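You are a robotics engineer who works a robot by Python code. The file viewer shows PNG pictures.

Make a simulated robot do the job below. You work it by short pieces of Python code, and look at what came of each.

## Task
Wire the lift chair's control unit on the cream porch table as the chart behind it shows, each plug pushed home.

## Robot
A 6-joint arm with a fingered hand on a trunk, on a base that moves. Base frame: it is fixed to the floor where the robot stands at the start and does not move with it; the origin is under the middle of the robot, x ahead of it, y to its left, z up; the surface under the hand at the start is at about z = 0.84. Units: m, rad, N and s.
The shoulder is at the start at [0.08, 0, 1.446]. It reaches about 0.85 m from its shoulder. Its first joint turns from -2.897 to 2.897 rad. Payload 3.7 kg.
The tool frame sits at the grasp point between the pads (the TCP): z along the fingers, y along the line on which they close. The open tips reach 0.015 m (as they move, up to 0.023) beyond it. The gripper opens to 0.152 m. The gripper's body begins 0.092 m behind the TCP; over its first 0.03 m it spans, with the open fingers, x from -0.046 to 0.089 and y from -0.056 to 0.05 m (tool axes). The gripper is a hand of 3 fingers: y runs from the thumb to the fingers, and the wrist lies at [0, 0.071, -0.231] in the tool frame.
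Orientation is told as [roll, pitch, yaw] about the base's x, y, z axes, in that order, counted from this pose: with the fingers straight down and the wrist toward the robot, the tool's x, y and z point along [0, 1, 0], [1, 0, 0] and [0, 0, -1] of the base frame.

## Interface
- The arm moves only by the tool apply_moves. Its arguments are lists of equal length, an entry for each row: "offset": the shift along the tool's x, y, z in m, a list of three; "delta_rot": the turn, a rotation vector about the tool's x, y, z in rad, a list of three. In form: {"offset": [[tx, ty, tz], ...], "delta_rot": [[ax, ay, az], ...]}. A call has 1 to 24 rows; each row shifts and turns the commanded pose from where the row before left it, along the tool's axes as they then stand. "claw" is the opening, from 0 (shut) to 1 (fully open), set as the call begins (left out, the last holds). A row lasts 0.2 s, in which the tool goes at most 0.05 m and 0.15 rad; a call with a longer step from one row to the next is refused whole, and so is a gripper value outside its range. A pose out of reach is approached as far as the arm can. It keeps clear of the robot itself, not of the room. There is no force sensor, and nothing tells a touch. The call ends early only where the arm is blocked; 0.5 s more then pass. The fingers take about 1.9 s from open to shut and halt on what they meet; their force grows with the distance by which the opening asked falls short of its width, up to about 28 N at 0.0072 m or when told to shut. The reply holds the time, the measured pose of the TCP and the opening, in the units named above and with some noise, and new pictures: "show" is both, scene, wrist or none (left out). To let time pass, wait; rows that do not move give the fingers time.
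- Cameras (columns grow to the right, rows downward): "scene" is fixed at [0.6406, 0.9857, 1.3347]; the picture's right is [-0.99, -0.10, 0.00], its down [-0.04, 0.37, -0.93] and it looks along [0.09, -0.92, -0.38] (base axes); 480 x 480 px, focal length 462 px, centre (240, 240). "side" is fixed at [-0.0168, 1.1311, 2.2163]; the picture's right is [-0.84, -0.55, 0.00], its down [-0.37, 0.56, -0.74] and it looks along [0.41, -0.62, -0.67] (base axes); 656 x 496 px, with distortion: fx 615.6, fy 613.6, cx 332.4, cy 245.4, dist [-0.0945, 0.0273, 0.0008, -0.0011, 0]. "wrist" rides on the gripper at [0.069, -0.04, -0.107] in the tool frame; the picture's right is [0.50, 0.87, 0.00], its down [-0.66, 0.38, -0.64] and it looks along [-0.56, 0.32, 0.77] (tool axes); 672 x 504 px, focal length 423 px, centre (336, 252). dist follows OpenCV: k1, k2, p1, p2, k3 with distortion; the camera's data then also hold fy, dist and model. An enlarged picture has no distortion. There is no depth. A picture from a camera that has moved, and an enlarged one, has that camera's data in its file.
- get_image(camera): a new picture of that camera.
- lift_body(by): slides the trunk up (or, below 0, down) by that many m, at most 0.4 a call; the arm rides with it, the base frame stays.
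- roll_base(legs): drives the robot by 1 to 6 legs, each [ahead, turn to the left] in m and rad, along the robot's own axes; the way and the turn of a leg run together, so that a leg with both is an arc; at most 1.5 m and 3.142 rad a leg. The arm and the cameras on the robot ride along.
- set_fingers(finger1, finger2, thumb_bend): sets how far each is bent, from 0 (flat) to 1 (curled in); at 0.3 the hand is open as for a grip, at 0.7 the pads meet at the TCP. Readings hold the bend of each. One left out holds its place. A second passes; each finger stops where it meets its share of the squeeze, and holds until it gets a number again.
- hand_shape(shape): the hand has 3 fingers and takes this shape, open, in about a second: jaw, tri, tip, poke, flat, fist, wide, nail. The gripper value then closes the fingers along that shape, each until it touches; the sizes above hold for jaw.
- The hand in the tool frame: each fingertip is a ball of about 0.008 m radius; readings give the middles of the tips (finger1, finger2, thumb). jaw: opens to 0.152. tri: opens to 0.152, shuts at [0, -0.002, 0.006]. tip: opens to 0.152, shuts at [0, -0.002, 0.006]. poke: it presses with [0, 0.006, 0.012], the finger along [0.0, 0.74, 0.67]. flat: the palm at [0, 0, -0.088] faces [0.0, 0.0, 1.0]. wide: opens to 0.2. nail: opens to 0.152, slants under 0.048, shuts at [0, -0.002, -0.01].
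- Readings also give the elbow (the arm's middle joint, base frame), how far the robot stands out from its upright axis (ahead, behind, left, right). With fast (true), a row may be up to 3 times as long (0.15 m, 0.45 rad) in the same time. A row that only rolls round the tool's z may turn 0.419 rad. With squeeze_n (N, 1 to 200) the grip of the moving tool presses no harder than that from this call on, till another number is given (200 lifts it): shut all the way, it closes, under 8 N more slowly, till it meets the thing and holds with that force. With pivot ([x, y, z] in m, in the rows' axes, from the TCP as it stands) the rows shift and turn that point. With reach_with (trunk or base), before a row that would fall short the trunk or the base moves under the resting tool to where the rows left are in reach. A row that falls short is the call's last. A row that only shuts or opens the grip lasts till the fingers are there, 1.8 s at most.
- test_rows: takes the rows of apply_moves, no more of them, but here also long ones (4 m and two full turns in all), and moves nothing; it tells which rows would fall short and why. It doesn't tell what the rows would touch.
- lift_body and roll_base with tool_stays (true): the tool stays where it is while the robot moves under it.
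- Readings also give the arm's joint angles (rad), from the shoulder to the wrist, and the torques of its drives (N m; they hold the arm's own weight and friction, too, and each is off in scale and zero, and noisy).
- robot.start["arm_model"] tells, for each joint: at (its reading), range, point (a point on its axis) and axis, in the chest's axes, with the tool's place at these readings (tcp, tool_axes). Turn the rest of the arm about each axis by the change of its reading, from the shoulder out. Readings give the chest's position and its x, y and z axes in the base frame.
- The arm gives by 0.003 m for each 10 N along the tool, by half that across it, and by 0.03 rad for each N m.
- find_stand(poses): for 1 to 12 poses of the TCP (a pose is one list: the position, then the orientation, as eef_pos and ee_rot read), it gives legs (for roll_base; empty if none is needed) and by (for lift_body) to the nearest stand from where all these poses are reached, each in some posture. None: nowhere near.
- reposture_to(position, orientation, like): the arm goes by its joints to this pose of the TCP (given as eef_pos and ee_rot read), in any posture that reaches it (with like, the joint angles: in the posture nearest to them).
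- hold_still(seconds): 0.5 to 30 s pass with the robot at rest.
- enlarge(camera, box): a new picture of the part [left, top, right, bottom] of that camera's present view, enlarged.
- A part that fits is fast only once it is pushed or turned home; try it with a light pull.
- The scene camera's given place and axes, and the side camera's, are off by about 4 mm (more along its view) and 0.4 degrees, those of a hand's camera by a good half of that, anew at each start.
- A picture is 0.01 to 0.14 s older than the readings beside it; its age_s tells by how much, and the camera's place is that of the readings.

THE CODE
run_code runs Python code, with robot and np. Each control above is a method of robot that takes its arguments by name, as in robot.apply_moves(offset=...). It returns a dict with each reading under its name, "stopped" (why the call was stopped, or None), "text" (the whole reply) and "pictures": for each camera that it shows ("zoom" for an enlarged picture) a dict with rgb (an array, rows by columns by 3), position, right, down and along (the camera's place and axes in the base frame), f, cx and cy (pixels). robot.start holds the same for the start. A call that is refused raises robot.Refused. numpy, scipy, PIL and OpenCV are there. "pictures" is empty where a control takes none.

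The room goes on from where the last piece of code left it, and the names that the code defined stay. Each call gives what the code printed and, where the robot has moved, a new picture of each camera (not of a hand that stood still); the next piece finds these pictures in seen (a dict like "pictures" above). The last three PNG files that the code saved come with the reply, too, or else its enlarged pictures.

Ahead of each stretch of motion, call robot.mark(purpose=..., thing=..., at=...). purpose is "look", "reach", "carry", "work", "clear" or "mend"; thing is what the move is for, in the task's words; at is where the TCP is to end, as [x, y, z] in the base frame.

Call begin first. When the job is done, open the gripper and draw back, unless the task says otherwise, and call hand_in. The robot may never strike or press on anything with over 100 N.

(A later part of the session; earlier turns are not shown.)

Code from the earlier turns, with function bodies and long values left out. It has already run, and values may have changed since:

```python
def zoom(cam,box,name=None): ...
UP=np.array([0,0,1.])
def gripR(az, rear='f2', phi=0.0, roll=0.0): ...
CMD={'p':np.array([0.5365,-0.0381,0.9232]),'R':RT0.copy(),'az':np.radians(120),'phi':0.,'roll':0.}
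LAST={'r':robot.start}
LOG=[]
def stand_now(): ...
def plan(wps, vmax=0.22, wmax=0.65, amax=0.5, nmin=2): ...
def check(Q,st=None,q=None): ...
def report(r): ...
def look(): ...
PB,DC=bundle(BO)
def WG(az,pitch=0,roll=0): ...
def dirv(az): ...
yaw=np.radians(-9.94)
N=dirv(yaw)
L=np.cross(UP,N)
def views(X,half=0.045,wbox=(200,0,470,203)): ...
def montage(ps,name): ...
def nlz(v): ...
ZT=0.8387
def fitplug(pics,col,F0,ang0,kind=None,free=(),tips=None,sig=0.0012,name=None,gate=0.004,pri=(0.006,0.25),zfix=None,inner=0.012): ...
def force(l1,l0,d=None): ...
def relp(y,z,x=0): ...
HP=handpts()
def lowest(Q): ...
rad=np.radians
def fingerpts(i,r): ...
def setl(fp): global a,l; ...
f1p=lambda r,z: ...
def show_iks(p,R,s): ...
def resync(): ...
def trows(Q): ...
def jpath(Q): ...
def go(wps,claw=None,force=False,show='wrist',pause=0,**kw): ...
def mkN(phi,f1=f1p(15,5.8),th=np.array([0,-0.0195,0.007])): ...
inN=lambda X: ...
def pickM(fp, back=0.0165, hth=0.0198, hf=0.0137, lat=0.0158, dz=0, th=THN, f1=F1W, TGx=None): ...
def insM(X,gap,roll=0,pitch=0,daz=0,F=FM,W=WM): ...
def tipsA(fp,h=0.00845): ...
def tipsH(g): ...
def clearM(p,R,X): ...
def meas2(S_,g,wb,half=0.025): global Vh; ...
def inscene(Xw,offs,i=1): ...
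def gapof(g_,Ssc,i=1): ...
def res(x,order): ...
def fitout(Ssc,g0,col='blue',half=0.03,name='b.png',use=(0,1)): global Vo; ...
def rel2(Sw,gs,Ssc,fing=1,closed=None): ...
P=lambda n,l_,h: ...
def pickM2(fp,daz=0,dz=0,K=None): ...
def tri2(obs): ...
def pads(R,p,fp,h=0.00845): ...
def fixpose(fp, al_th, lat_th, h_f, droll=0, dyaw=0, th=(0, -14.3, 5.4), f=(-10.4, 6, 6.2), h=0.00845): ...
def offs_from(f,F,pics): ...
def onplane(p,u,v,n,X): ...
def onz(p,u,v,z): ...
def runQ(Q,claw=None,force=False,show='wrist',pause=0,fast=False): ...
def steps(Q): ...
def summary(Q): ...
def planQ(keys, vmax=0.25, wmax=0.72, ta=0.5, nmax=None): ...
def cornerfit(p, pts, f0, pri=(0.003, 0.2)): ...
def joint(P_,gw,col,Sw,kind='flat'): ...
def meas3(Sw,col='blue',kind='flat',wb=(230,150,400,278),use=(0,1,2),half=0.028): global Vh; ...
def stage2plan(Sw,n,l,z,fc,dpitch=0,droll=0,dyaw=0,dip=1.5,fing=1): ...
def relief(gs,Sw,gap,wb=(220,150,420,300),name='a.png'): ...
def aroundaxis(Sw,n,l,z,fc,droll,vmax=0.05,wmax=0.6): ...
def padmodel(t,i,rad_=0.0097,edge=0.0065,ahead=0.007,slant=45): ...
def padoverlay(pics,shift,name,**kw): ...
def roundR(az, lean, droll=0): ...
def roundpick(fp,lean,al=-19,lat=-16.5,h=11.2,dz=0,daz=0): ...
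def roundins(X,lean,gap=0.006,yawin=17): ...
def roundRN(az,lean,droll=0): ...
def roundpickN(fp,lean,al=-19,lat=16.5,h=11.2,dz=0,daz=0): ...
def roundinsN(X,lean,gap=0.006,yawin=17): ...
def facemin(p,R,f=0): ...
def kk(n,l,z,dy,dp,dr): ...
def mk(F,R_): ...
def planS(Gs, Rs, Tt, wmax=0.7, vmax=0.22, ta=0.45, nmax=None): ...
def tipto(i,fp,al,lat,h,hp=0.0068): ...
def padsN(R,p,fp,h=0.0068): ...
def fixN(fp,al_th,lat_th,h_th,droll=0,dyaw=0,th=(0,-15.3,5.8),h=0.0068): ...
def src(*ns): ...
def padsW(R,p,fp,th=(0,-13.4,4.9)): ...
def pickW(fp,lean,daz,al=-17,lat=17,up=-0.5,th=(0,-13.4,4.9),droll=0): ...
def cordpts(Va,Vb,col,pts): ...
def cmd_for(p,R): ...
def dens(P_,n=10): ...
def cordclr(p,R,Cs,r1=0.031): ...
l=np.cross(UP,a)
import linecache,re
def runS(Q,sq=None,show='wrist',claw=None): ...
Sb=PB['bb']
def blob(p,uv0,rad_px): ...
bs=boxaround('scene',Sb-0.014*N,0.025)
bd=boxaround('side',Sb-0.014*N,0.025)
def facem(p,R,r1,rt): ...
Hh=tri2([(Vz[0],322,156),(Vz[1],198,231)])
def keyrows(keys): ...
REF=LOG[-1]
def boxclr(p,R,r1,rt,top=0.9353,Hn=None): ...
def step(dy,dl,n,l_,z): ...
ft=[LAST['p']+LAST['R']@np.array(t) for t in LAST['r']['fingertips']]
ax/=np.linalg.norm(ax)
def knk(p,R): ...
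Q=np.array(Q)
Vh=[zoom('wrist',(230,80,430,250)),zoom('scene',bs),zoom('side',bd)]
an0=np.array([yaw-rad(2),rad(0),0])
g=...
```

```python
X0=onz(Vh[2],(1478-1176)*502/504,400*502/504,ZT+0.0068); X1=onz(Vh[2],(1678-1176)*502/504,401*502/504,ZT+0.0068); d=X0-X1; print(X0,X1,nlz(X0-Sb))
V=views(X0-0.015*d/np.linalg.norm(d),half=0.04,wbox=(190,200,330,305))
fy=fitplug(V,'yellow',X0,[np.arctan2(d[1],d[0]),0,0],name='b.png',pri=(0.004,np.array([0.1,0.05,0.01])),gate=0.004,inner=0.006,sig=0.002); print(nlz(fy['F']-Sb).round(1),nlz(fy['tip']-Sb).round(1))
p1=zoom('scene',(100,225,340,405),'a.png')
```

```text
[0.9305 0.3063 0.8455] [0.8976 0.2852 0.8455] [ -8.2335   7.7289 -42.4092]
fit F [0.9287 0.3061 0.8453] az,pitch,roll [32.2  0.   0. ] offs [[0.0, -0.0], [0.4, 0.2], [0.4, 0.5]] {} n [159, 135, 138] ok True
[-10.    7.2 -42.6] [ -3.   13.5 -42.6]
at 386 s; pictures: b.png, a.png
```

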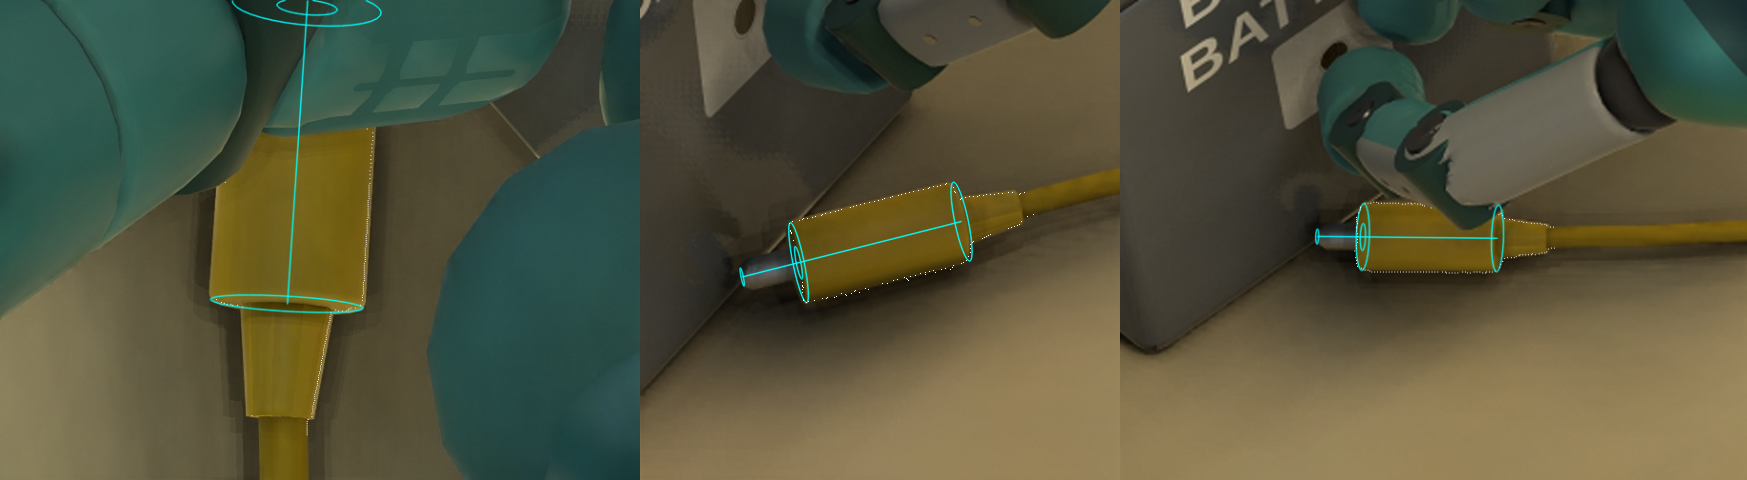

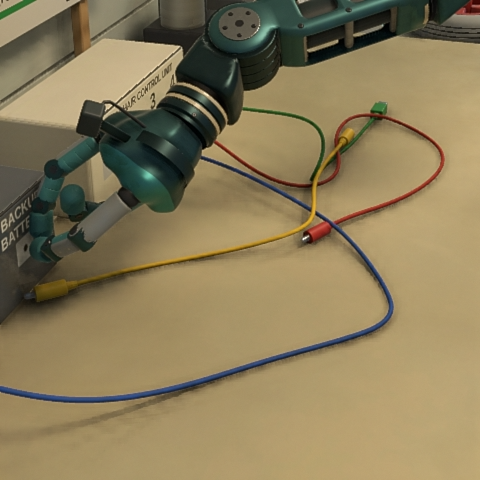

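```python
st=stand_now(); TH1=(0,-14.3,5.3)
def fclr(p,R,r1,rt=0.0143): return [round(float((((Hh-(p+P1@R.T))@N).min()-0.0102)*1000),1) for P1 in (fingerpts(0,r1),fingerpts(2,rt))]
for lean in (35,42,48):
  for daz in (-6,0,4):
    p,R=pickW(fy,lean,daz,al=-21,lat=15.5,up=4.6,th=TH1)
    X=[(fy['W'].T@(p+R@f1p(r_,6.2)-fy['F'])*1000).round(1) for r_ in (23,10)]
    print(lean,daz,fclr(p,R,0.023),fclr(p,R,0.010),X,'low',round(((p+HP@R.T)[:,2].min()-ZT)*1000),[ (q[0],q[1]) for q in show_iks(p,R,st)][-1:])
for ch in (1.463,1.42,1.39):
  for lean in (35,42,48):
    p,R=roundinsN(Sb,lean,gap=0.004,yawin=10); print(ch,lean,show_iks(p,R,(st[0],st[1],st[2],ch)))
```

```text
35 -6 [-1.2, 24.3] [9.2, 24.3] [array([-22.3, -16.9,   8.4]), array([-25.7,  -5.1,   3.9])] low 44 [([0.32, 0.37, 0.79, 1.29, -0.61, 0.9], 0.75)]
35 0 [-5.0, 24.6] [6.0, 24.6] [array([-19. , -16.8,   8.4]), array([-23.6,  -5.5,   3.9])] low 44 [([0.36, 0.42, 0.71, 1.31, -0.74, 0.79], 0.68)]
35 4 [-7.4, 24.7] [3.0, 24.7] [array([-16.7, -16.6,   8.4]), array([-22.1,  -5.6,   3.9])] low 44 [([0.39, 0.46, 0.64, 1.32, -0.81, 0.72], 0.61)]
42 -6 [1.1, 24.4] [11.0, 24.4] [array([-22.4, -16.7,   9.6]), array([-25.4,  -5.2,   4.3])] low 41 [([0.32, 0.35, 0.74, 1.56, -0.59, 0.54], 0.7)]
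42 0 [-2.8, 24.6] [7.7, 24.6] [array([-19.1, -16.7,   9.6]), array([-23.2,  -5.6,   4.3])] low 41 [([0.37, 0.39, 0.66, 1.53, -0.72, 0.48], 0.62)]
42 4 [-5.3, 24.7] [5.6, 24.7] [array([-16.8, -16.5,   9.6]), array([-21.8,  -5.7,   4.3])] low 41 [([0.4, 0.44, 0.57, 1.52, -0.81, 0.42], 0.54)]
48 -6 [2.8, 24.4] [12.2, 24.4] [array([-22.6, -16.5,  10.5]), array([-25.1,  -5.3,   4.6])] low 36 [([0.32, 0.36, 0.62, 1.84, -0.62, 0.18], 0.59)]
48 0 [-1.0, 24.6] [9.1, 24.6] [array([-19.2, -16.5,  10.5]), array([-22.9,  -5.6,   4.6])] low 36 [([0.38, 0.41, 0.52, 1.77, -0.76, 0.16], 0.48)]
48 4 [-3.5, 24.8] [6.9, 24.8] [array([-17. , -16.3,  10.5]), array([-21.4,  -5.7,   4.6])] low 36 [([0.41, 0.49, 0.37, 1.76, -0.86, 0.08], 0.33)]
1.463 35 [([0.11, 0.31, 1.07, 0.05, -0.3, 2.44], 0.56)]
1.463 42 [([0.08, 0.29, 1.02, -0.29, -0.15, 2.7], 0.3), ([0.08, 0.29, 1.02, 2.85, 0.15, -0.44], 0.01)]
1.463 48 [([0.06, 0.28, 0.95, -1.72, -0.08, -2.22], 0.78), ([0.06, 0.28, 0.95, 1.42, 0.08, 0.92], 0.88)]
1.42 35 [([0.11, 0.28, 1.29, 0.03, -0.49, 2.46], 0.54)]
1.42 42 [([0.08, 0.24, 1.26, -0.13, -0.34, 2.53], 0.47)]
1.42 48 [([0.06, 0.22, 1.21, -0.39, -0.21, 2.73], 0.27), ([0.06, 0.22, 1.22, 2.75, 0.21, -0.41], 0.11)]
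1.39 35 [([0.11, 0.27, 1.42, 0.03, -0.61, 2.47], 0.54)]
1.39 42 [([0.08, 0.23, 1.4, -0.1, -0.46, 2.5], 0.5)]
1.39 48 [([0.06, 0.2, 1.36, -0.25, -0.33, 2.58], 0.42)]
at 386 s; pictures: none, as the robot has not moved
```

```python
pT,RT=pickW(fy,42,-3,al=-20.5,lat=15.5,up=4.6,th=TH1)
robot.mark(purpose='mend',thing='yellow lead plug that sprang out of the pinch',at=[float(x) for x in pT])
LAST['p']=LAST['p']+0.0025*N   # offset without the light touch on the face
cT=cmd_for(pT,RT); e0=np.array([CMD['az'],CMD['phi'],CMD['roll']]); e1=np.array(cT[1:])
hov=cT[0]+0.024*UP-0.012*N
Q=plan([(CMD['p']-0.016*N+0.002*L,)+tuple(e0+0.2*(e1-e0)),(hov,)+tuple(e1)],vmax=0.03,wmax=0.3,amax=0.3); print(check(Q))
dp=LAST['p']-CMD['p']; print([fclr(k[:3]+dp,gripR(k[3],'f2',k[4],k[5]),0.013) for k in Q])
if len(Q)<9: Q=np.vstack([Q]+[Q[-1:]]*(9-len(Q)))
r=runS(Q,claw=0.10)
r=robot.lift_body(by=-0.07,tool_stays=True); report(r)
r=robot.set_fingers(finger1=0.612,finger2=1.0); report(r); look()
V=views(fy['F']-0.012*fy['W'][:,0],half=0.04,wbox=(220,70,420,220))
fy2=fitplug(V,'yellow',fy['F'],fy['ang'],name='b.png',pri=(0.004,np.array([0.1,0.05,0.01])),gate=0.004,inner=0.006,sig=0.002); tipsH(fy2)
```

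```text
{'n': 9, 'margin': 0.919, 'err': 0.0, 'jump': 0.07, 'q': array([ 0.32,  0.27,  0.95,  1.34, -0.65,  0.78])}
[[-6.9, 9.8], [-1.2, 15.6], [4.6, 21.3], [9.3, 26.0], [12.5, 29.1], [14.6, 31.5], [16.3, 33.5], [17.6, 35.1], [18.6, 36.1]]
t 388.0 stop None eef [0.8883 0.2953 0.8734] cam-cmd [ 1.5 -3.4  2.9] mm rot [ 0.03  0.04 -0.05] deg eef-cmd [-0.5 -3.1  2.4]
  bend [0.68, 0.68, 0.64] tips [[0.0113, 0.0057, 0.005], [-0.0105, 0.0056, 0.0058], [0.0003, -0.0178, 0.0058]] q [0.319, 0.251, 0.0, 0.993, 1.323, -0.661, 0.815] tau [-0.23, 10.12, 0.71, 5.22, 0.33, -0.07, -0.02]
t 389.6 stop None eef [0.8881 0.2952 0.8734] eef-cmd [-0.7 -3.2  2.4]
  bend [0.66, 0.66, 0.66] tips [[0.0141, 0.0083, 0.006], [-0.014, 0.0085, 0.0047], [-0.001, -0.0165, 0.0062]] q [0.319, 0.178, 0.0, 1.365, 1.009, -0.784, 1.23] tau [-0.47, 10.08, 0.65, 5.56, 0.5, 0.55, -0.15]
t 390.9 stop None eef [0.8883 0.2953 0.8733] eef-cmd [-0.5 -3.1  2.3]
  bend [0.61, 0.91, 0.66] tips [[0.0223, 0.013, 0.0063], [0.0183, -0.0109, -0.0282], [-0.0002, -0.0157, 0.0058]] q [0.319, 0.178, 0.0, 1.361, 1.011, -0.782, 1.227] tau [-0.17, 8.94, 1.08, 5.72, 0.39, 0.47, -0.12]
cam-cmd [ 1.5 -3.3  2.9] rot [ 0.02  0.03 -0.01]
fit F [0.9291 0.3061 0.8454] az,pitch,roll [32.3 -0.  -0. ] offs [[-0.0, 0.0], [-0.8, 0.2], [0.1, 0.3]] {} n [164, 132, 183] ok True
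f1 [-27.6 -12.   34.2] over table 41.0
th [-27.7  23.9  28.1] over table 34.9
at 391 s; pictures: scene, wrist, side, b.png
```

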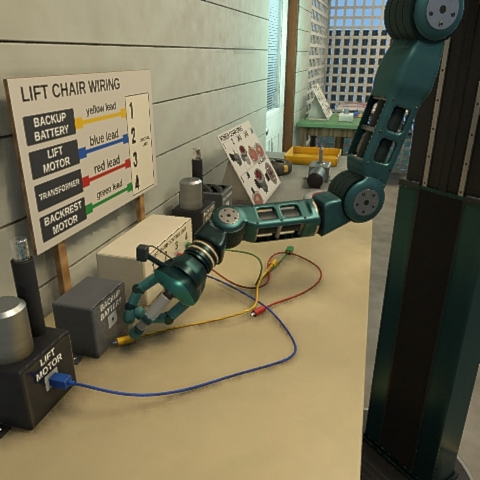

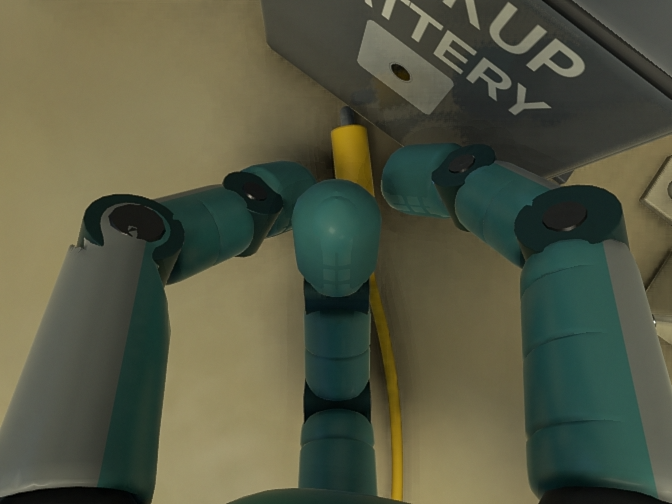

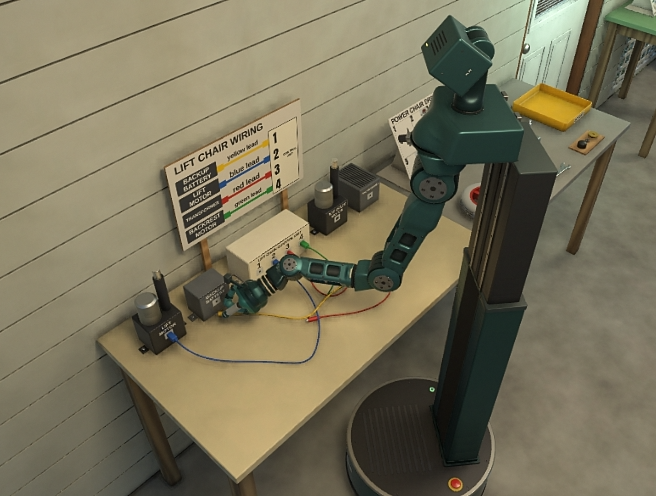

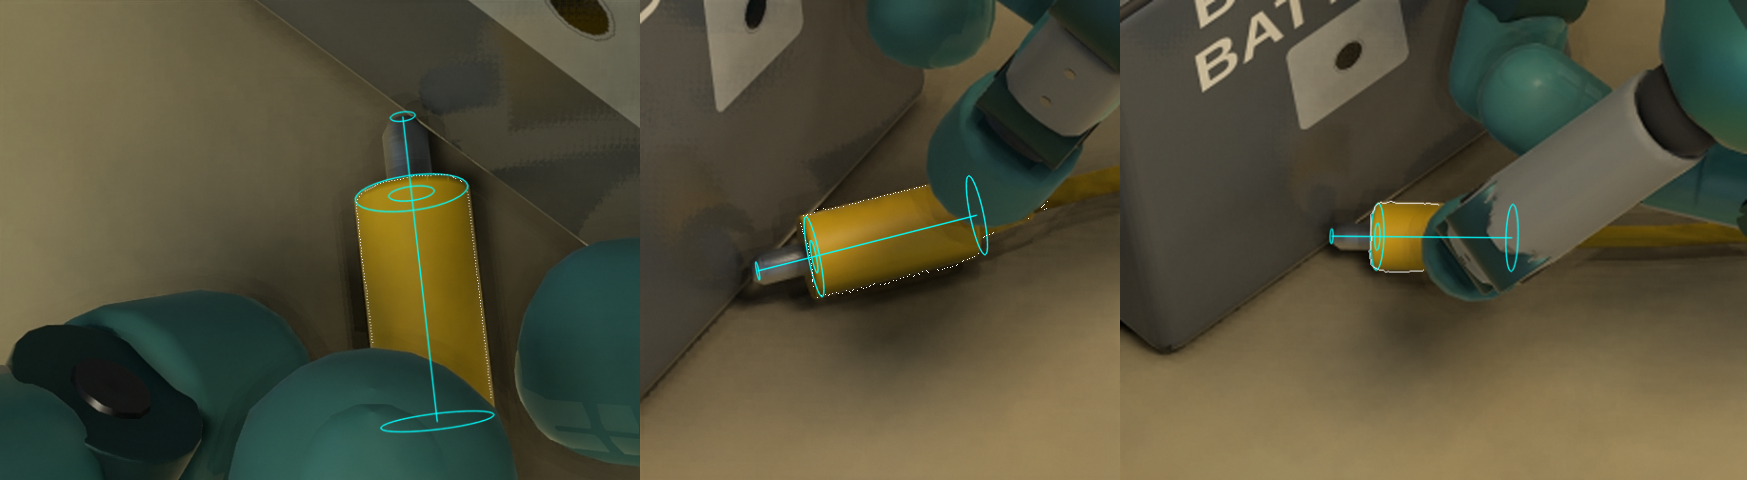

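```python
TH1=tuple(np.array(LAST['r']['fingertips'][2])*1000)
f_=dict(fy2); f_['ang']=np.array([fy2['ang'][0],0,0]); f_['W']=WG(*f_['ang'])
pT,RT=pickW(f_,42,-3,al=-20.5,lat=17.5,up=6.0,th=TH1); print(fclr(pT,RT,0.0258),[(f_['W'].T@(pT+RT@f1p(r_,6.2)-f_['F'])*1000).round(1) for r_ in (25.8,20,10)])
cT=cmd_for(pT,RT)
Q=plan([(cT[0]+0.014*UP-0.003*N,)+tuple(cT[1:]),cT],vmax=0.035,wmax=0.3); print(check(Q))
r=runS(Q); force(LOG[-1],LOG[-2]); look()
V=views(fy['F']-0.012*fy['W'][:,0],half=0.04,wbox=(190,70,430,250))
fy3=fitplug(V,'yellow',fy2['F'],fy2['ang'],name='b.png',pri=(0.004,np.array([0.1,0.05,0.01])),gate=0.004,inner=0.006,sig=0.002); tipsH(fy3); padsW(LAST['R'],LAST['p'],fy3,th=TH1)
```

```text
[-2.7, 24.9] [array([-20.4, -18.4,  12.3]), array([-22. , -13.3,   9.9]), array([-24.7,  -4.6,   5.8])]
{'n': 4, 'margin': 1.145, 'err': 0.0, 'jump': 0.06, 'q': array([ 0.33,  0.24,  1.18,  1.13, -0.73,  1.06])}
t 392.0 stop None eef [0.8975 0.2932 0.8527] cam-cmd [-0.2 -3.7  4.3] mm rot [-0.12  0.1   0.03] deg eef-cmd [-0.9 -3.5  3.9]
  bend [0.61, 1.0, 0.67] tips [[0.0223, 0.013, 0.0063], [0.0183, -0.0108, -0.0458], [0.0006, -0.016, 0.0055]] q [0.332, 0.22, 0.0, 1.218, 1.108, -0.742, 1.091] tau [-0.35, 9.34, 1.04, 6.32, 0.35, 0.42, -0.06]
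dtau [-0.18  0.4   0.6  -0.04 -0.05  0.06] per N along n [ 0.333  0.475  0.192 -0.054  0.204 -0.07 ] F(n,l,z) [-1.3 -1.1  1.5] n only -0.1
cam-cmd [-0.2 -3.7  4.3] rot [-0.12  0.1   0.03]
fit F [0.928  0.3055 0.8461] az,pitch,roll [32.7  0.7 -0. ] offs [[-0.0, -0.0], [-0.0, -0.4], [1.3, 0.0]] {} n [138, 145, 229] ok True
f1 [-20.6 -17.9  13.2] over table 20.3
th [-20.2  18.    7.8] over table 14.9
th now [-20.6  18.1   7. ]
th shut [-18.8  19.5   6.8]
f1 r27 [-20.3 -18.8  13.8]
f1 r20 [-22.2 -12.7  10.9]
f1 r11 [-24.7  -4.9   7.3]
at 392 s; pictures: scene, wrist, side, b.png
```

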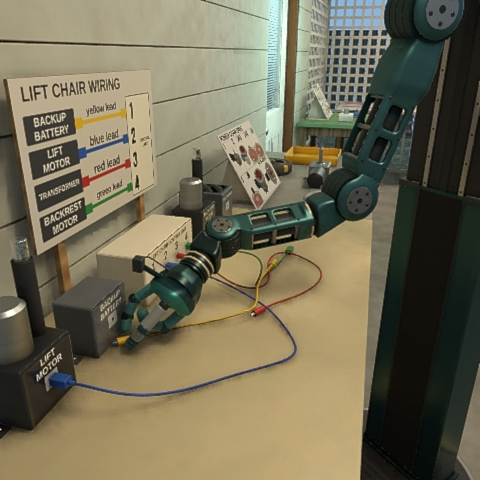

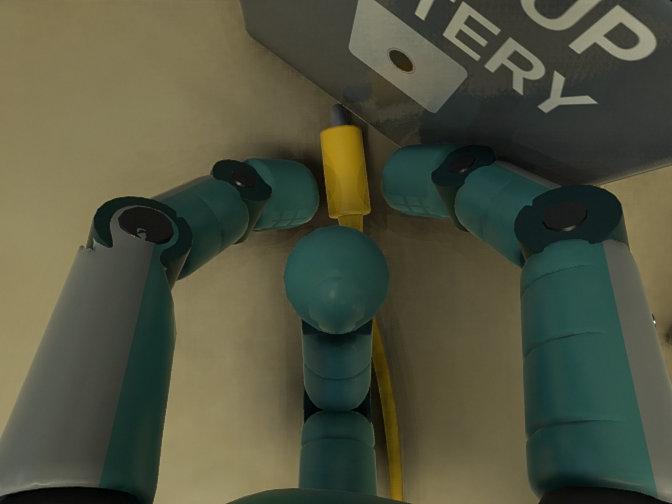

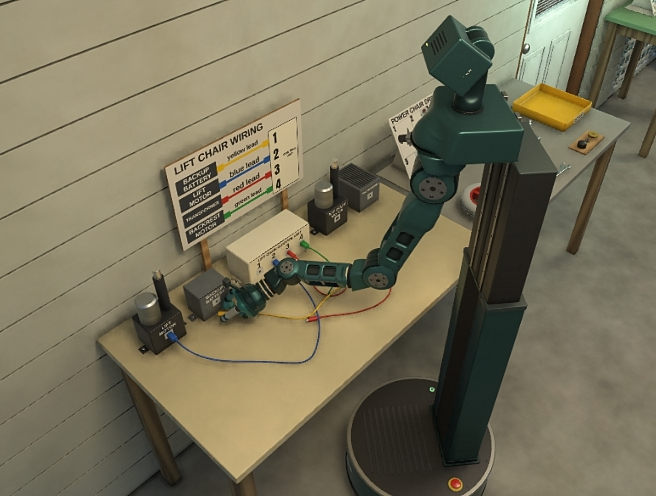

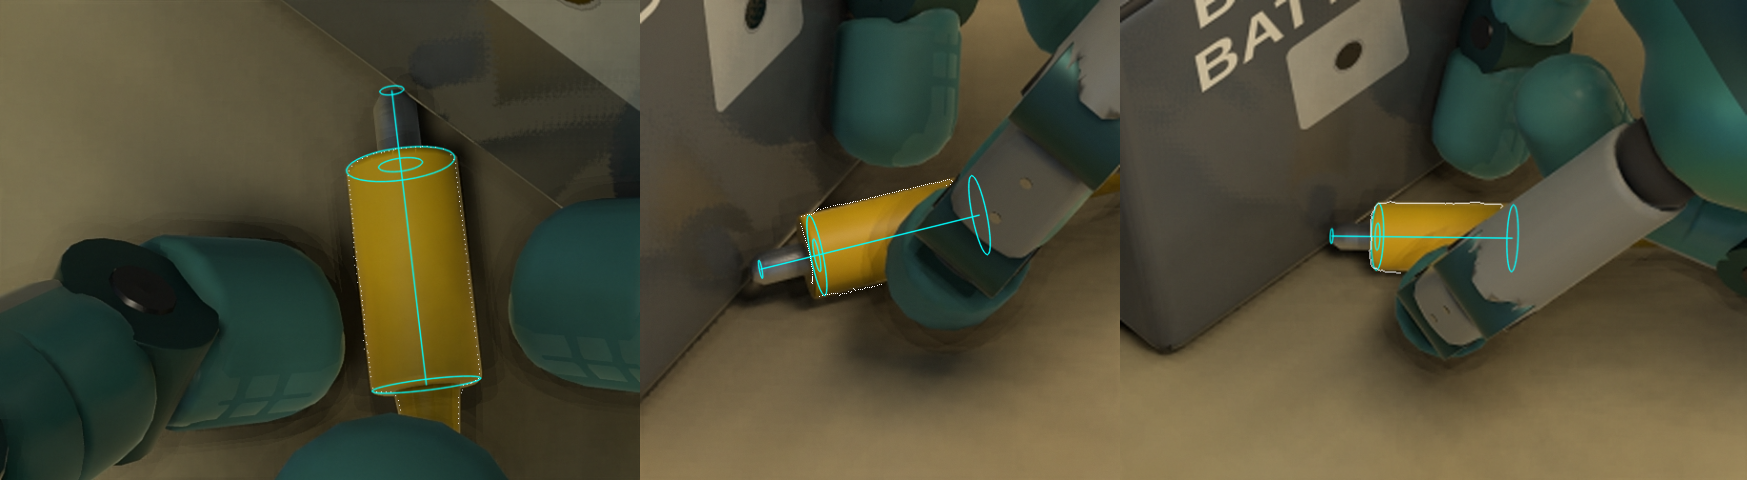

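```python
setl(fy3); r=go([relp(-0.8,-3.0,1.6)],vmax=0.04); force(LOG[-1],LOG[-2]); tipsH(fy3)
r=robot.set_fingers(finger1=0.72); report(r); look(); force(LOG[-1],LOG[-3])
V=views(fy['F']-0.012*fy['W'][:,0],half=0.04,wbox=(240,90,420,225))
fy8=fitplug(V,'yellow',fy3['F']+0.002*l,fy3['ang']-[0.15,0,0],name='b.png',pri=(0.005,np.array([0.2,0.2,0.01])),gate=0.004,inner=0.006,sig=0.002); tipsH(fy8); print(fy8['F'][2]-ZT,nlz(fy8['tip']-Hh))
```

```text
t 392.9 stop None eef [0.8978 0.2953 0.8506] cam-cmd [-1.2 -3.4  5.6] mm rot [ 0.09  0.01 -0.01] deg eef-cmd [-2.3 -1.6  4.8]
  bend [0.61, 1.0, 0.67] tips [[0.0215, 0.0117, 0.0064], [0.0183, -0.0108, -0.0458], [0.0006, -0.016, 0.0055]] q [0.332, 0.225, 0.0, 1.201, 1.124, -0.737, 1.072] tau [0.3, 8.03, 1.27, 4.39, 0.03, 0.37, 0.08]
dtau [ 0.65 -1.31 -1.93 -0.32 -0.05  0.14] per N along n [ 0.334  0.476  0.194 -0.051  0.204 -0.07 ] F(n,l,z) [ 2.1  1.  -5.1] n only -0.6
f1 [-19.5 -16.3  11.2] over table 18.3
th [-19.3  18.1   6.1] over table 13.3
t 393.9 stop None eef [0.8986 0.2938 0.8512] eef-cmd [-1.5 -3.1  5.4]
  bend [0.66, 1.0, 0.67] tips [[0.0129, 0.007, 0.0081], [0.0183, -0.0108, -0.0458], [0.0006, -0.016, 0.0055]] q [0.332, 0.227, 0.0, 1.201, 1.124, -0.737, 1.07] tau [-0.47, 8.3, 0.98, 4.04, 0.12, 0.05, 0.18]
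cam-cmd [-0.7 -4.2  5.7] rot [ 0.18  0.19 -0.06]
dtau [-0.12 -1.04 -2.28 -0.23 -0.37  0.24] per N along n [ 0.334  0.475  0.193 -0.051  0.204 -0.07 ] F(n,l,z) [ 2.2  3.1 -6.5] n only -2.1
fit F [0.9261 0.3085 0.8455] az,pitch,roll [32.5  1.6 -0. ] offs [[-0.0, -0.0], [-0.1, -0.0], [1.3, 0.4]] {} n [159, 237, 209] ok True
f1 [-21.1 -12.7   6.7] over table 12.9
th [-19.2  13.5   7. ] over table 13.3
0.006825675598720826 [ -4.7591  15.4386 -42.3073]
at 394 s; pictures: scene, wrist, side, b.png
```

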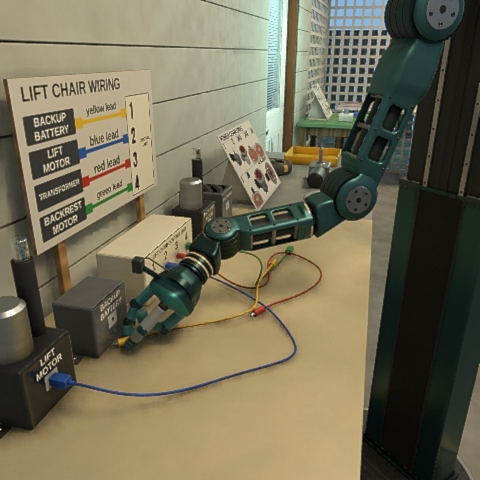

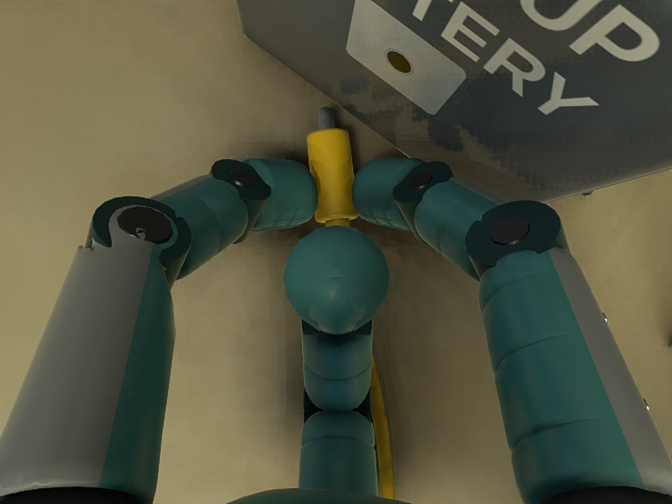

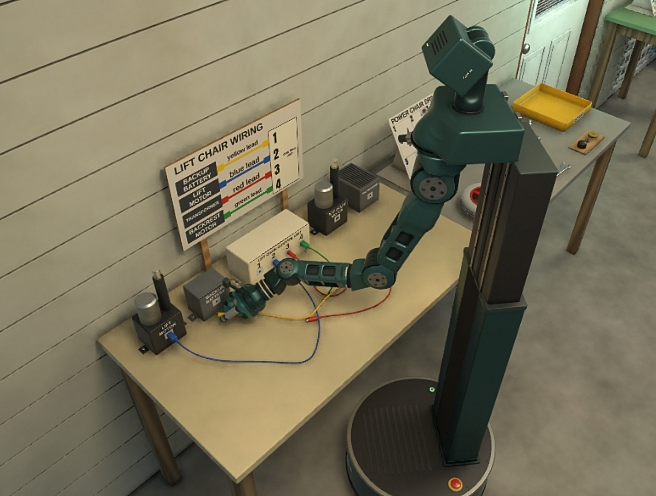

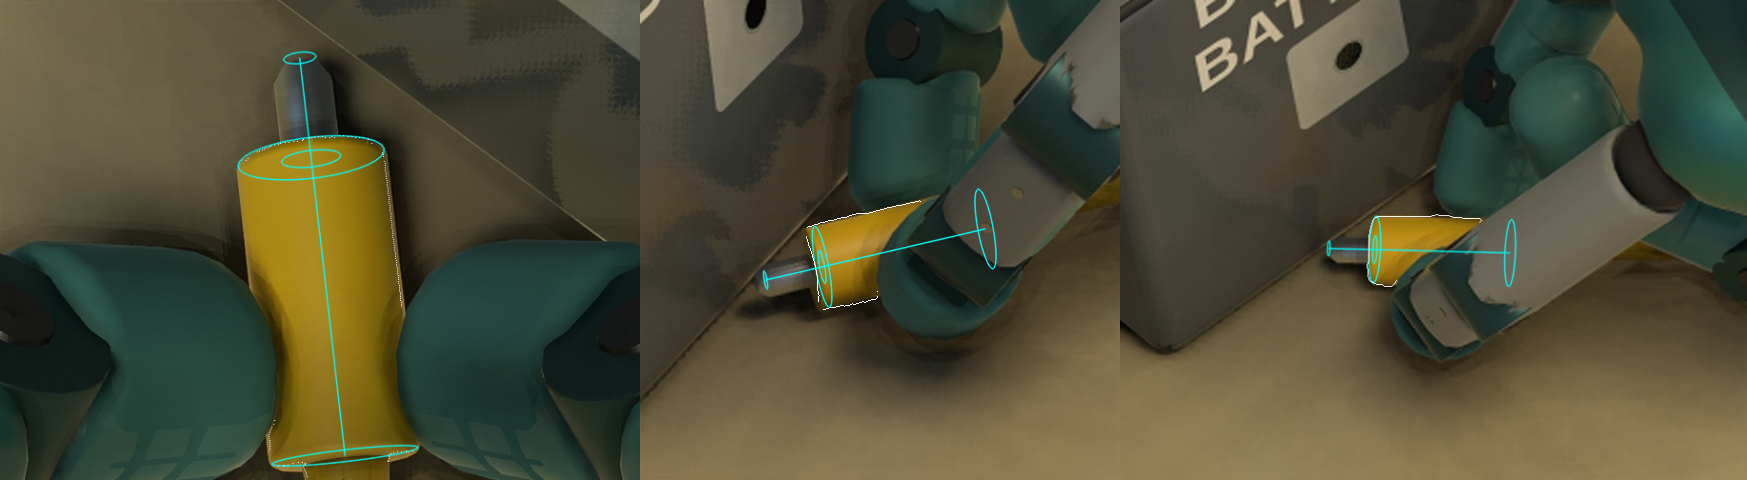

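```python
a=dirv(rad(150)); l=np.cross(UP,a)
Q=plan([relp(0,2.6,3),relp(0,3.2,36)],vmax=0.05,amax=0.3); r=runS(Q); force(LOG[-1],LOG[-4])
r=robot.set_fingers(finger1=0.605); report(r); look()
Fg=fy8['F']+0.035*a
V=views(Fg-0.012*fy['W'][:,0],half=0.045,wbox=(240,90,420,225))
fy2=fitplug(V,'yellow',Fg,fy8['ang'],name='b.png',pri=(0.008,np.array([0.3,0.05,0.01])),gate=0.005,inner=0.008,sig=0.002); tipsH(fy2); print(nlz(fy2['F']-Hh))
```

```text
t 395.3 stop None eef [0.8673 0.3129 0.8513] cam-cmd [ 0.1 -3.   3.1] mm rot [-0.11  0.25 -0.  ] deg eef-cmd [-1.7 -2.   2.3]
  bend [0.66, 1.0, 0.35] tips [[0.0114, 0.0073, 0.0087], [0.0183, -0.0108, -0.0458], [0.0, -0.0174, 0.0065]] q [0.25, 0.154, 0.0, 1.311, 1.047, -0.682, 1.182] tau [-0.83, 8.42, 0.76, 6.14, 0.33, 0.29, -0.03]
dtau [-0.48 -0.92 -0.18 -0.02 -0.13  0.03] per N along n [ 0.347  0.45   0.176 -0.068  0.202 -0.07 ] F(n,l,z) [-0.8 -0.4 -0.1] n only -0.7
t 396.1 stop None eef [0.8674 0.3129 0.851 ] eef-cmd [-1.6 -2.   2. ]
  bend [0.6, 1.0, 0.35] tips [[0.0244, 0.0135, 0.0066], [0.0183, -0.0108, -0.0458], [0.0, -0.0174, 0.0065]] q [0.251, 0.154, 0.0, 1.311, 1.049, -0.684, 1.18] tau [-0.72, 9.3, 1.48, 6.2, 0.34, 0.36, -0.13]
cam-cmd [ 0.2 -3.1  2.9] rot [-0.09  0.3   0.04]
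fit F [0.8966 0.3261 0.8458] az,pitch,roll [33.2  2.1 -0. ] offs [[-0.0, -0.0], [-0.9, 0.1], [0.8, 0.2]] {} n [144, 228, 223] ok True
f1 [-18.3 -22.   13.4] over table 19.9
th [-17.9  16.8   6.4] over table 12.9
[-43.7659  21.3503 -42.2503]
at 396 s; pictures: scene, wrist, side, b.png
```

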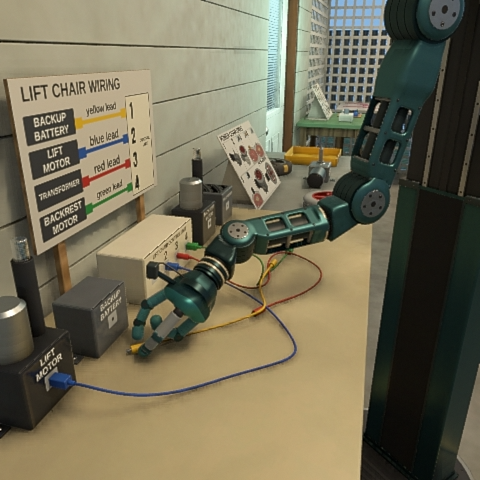

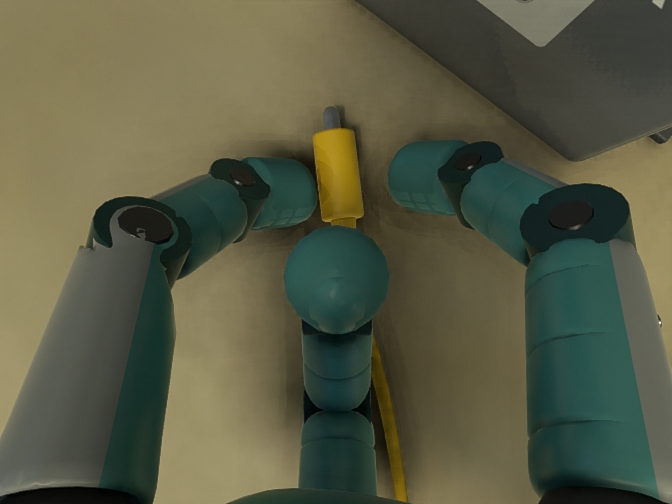

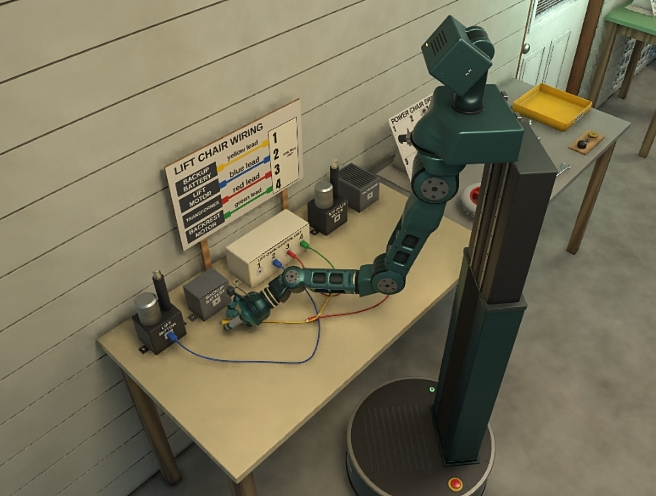

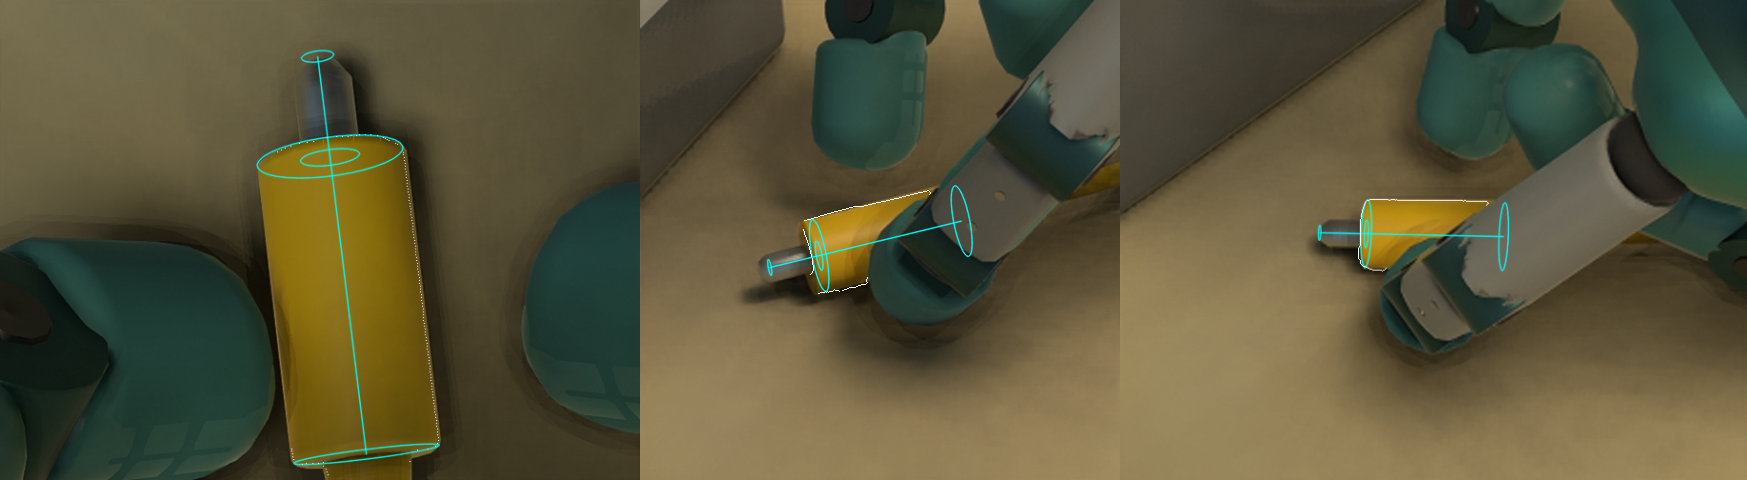

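```python
TH1=(0,-16,6)
f_=dict(fy2); f_['ang']=np.array([fy2['ang'][0],0,0]); f_['W']=WG(*f_['ang']); f_['F']=fy2['F'].copy(); f_['F'][2]=ZT+0.0066
pT,RT=pickW(f_,20,8,al=-20,lat=17,up=4.0,th=TH1,droll=-2.0); print(fclr(pT,RT,0.027)); padsW(RT,pT,f_,th=TH1)
cT=cmd_for(pT,RT); e0=np.array([CMD['az'],CMD['phi'],CMD['roll']]); e1=np.array(cT[1:])
Tt=np.array(TH1)/1000; G0=CMD['p']+CMD['R']@Tt; G1=cT[0]+gripR(e1[0],'f2',e1[1],e1[2])@Tt
Q=planS([(0.35,G0+0.0025*UP+0.3*(G1-G0)),(0.75,G1+0.003*UP),(1,G1)],[(0.8,gripR(e1[0],'f2',e1[1],e1[2])),(1,gripR(e1[0],'f2',e1[1],e1[2]))],Tt,wmax=0.5,vmax=0.03); print(check(Q))
r=runS(Q,sq=23); force(LOG[-1],LOG[-2]); look()
V=views(fy2['F']-0.012*fy2['W'][:,0],half=0.04,wbox=(240,90,420,225))
fy3=fitplug(V,'yellow',fy2['F'],fy2['ang'],name='b.png',pri=(0.004,np.array([0.1,0.05,0.01])),gate=0.004,inner=0.006,sig=0.002); tipsH(fy3); padsW(LAST['R'],LAST['p'],fy3,th=TH1); print(fy3['F'][2]-ZT)
```

```text
[17.3, 59.9]
th now [-20.  17.   4.]
th shut [-19.   18.5   3.4]
f1 r27 [-12.1 -19.7   7.5]
f1 r20 [-15.9 -13.9   6. ]
f1 r11 [-20.6  -6.5   4. ]
{'n': 7, 'margin': 0.87, 'err': 0.0, 'jump': 0.12, 'q': array([ 0.3 ,  0.42,  1.12,  0.82, -1.13,  1.47])}
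t 397.9 stop None eef [0.8696 0.313  0.8536] cam-cmd [ 0.3 -2.1  5.2] mm rot [0.21 0.12 0.04] deg eef-cmd [-1.5 -2.7  3.6]
  bend [0.6, 1.0, 0.35] tips [[0.0244, 0.0135, 0.0066], [0.0183, -0.0108, -0.0458], [-0.0001, -0.016, 0.0058]] q [0.305, 0.4, 0.0, 1.162, 0.82, -1.152, 1.494] tau [-0.11, 10.7, 1.29, 3.89, 0.31, 0.29, -0.01]
dtau [ 0.61  1.4  -2.31 -0.03 -0.07  0.12] per N along n [ 0.349  0.468  0.211 -0.107  0.217 -0.082] F(n,l,z) [ 0.4  1.  -2.9] n only -0.5
cam-cmd [ 0.3 -2.1  5.2] rot [0.21 0.12 0.04]
fit F [0.8957 0.3263 0.8453] az,pitch,roll [32.8  1.2 -0. ] offs [[0.0, -0.0], [1.1, 0.3], [1.3, 1.2]] {} n [145, 135, 256] ok True
f1 [ -9.5 -20.1  10. ] over table 16.4
th [-18.8  17.    7. ] over table 13.2
th now [-18.7  16.9   6.9]
th shut [-17.7  18.4   6.2]
f1 r27 [-10.5 -19.7  10.1]
f1 r20 [-14.3 -14.    8.7]
f1 r11 [-19.1  -6.6   6.8]
0.0066105806691514335
at 398 s; pictures: scene, wrist, side, b.png
```

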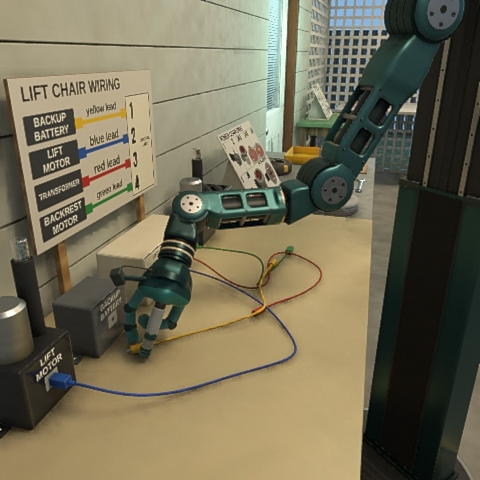

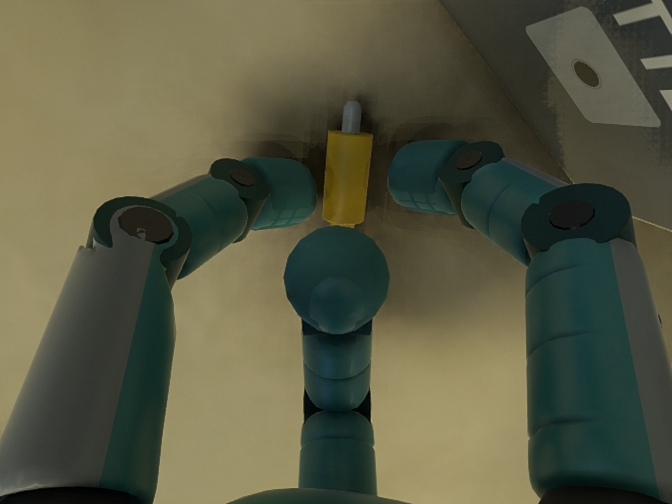

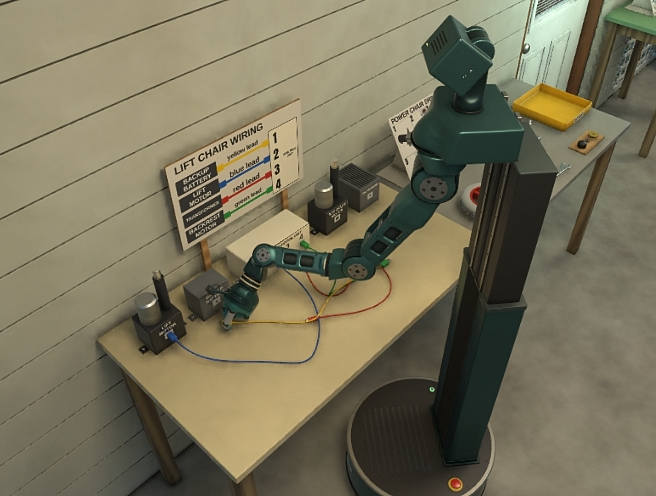

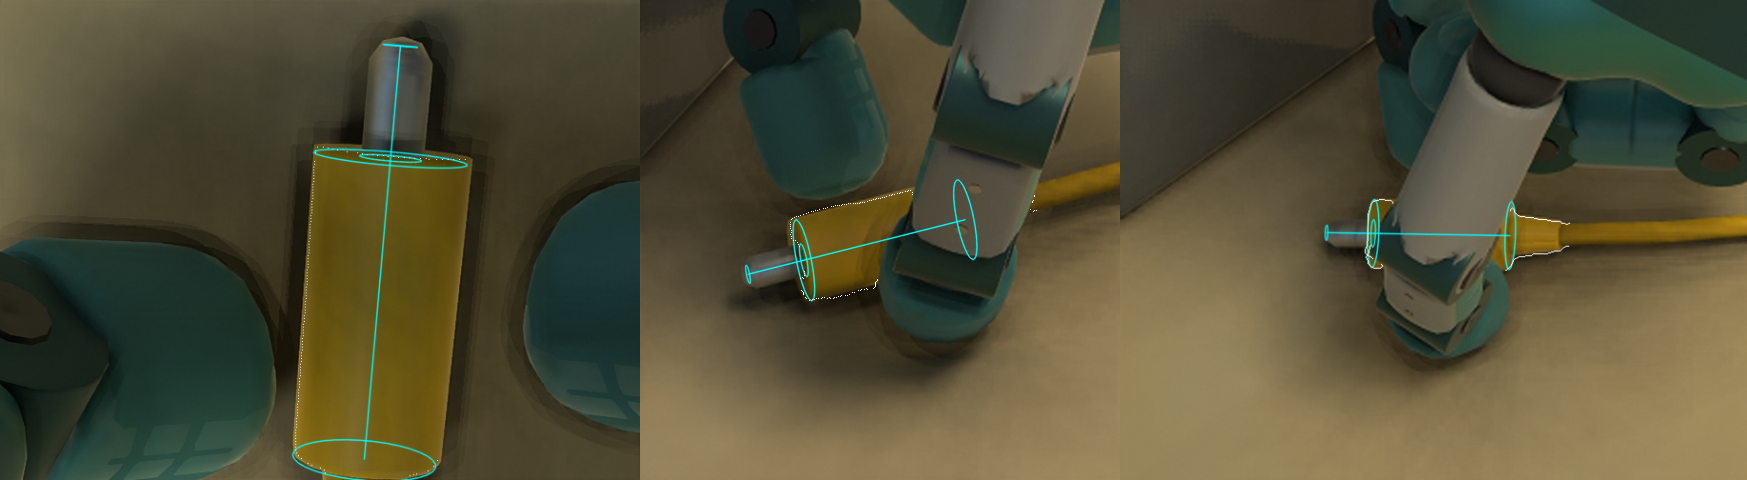

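```python
setl(fy3); r=go([relp(-0.8,-2.5,-0.5)],vmax=0.04); force(LOG[-1],LOG[-2]); look()
V=views(fy2['F']-0.012*fy2['W'][:,0],half=0.03,wbox=(240,90,420,225))
fy3=fitplug(V,'yellow',fy3['F'],fy3['ang'],name='b.png',pri=(0.004,np.array([0.1,0.05,0.01])),gate=0.004,inner=0.006,sig=0.002); tipsH(fy3); padsW(LAST['R'],LAST['p'],fy3,th=TH1); print(fy3['F'][2]-ZT)
```

```text
t 398.4 stop None eef [0.8696 0.3132 0.8532] cam-cmd [ 0.3 -2.3  6.7] mm rot [ 0.41  0.08 -0.  ] deg eef-cmd [-1.5 -1.6  5.7]
  bend [0.6, 1.0, 0.35] tips [[0.0244, 0.0135, 0.0066], [0.0183, -0.0108, -0.0458], [-0.0001, -0.016, 0.0058]] q [0.307, 0.4, 0.0, 1.159, 0.826, -1.15, 1.489] tau [1.19, 9.47, 1.03, 2.78, -0.23, 0.14, 0.01]
dtau [ 1.3  -1.23 -1.11 -0.54 -0.15  0.02] per N along n [ 0.349  0.469  0.211 -0.106  0.217 -0.082] F(n,l,z) [ 0.5 -1.8 -2.1] n only 0.1
cam-cmd [ 0.3 -2.3  6.7] rot [ 0.41  0.08 -0.  ]
fit F [0.8957 0.3248 0.8446] az,pitch,roll [32.7  1.2 -0. ] offs [[0.0, -0.0], [0.7, 0.3], [2.4, 0.7]] {} n [142, 180, 254] ok True
f1 [ -9.3 -19.8   9.7] over table 15.4
th [-18.6  17.3   6.8] over table 12.3
th now [-18.5  17.2   6.6]
th shut [-17.5  18.7   6. ]
f1 r27 [-10.3 -19.4   9.8]
f1 r20 [-14.1 -13.7   8.4]
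f1 r11 [-18.9  -6.3   6.6]
0.005867596981786183
at 398 s; pictures: scene, wrist, side, b.png
```

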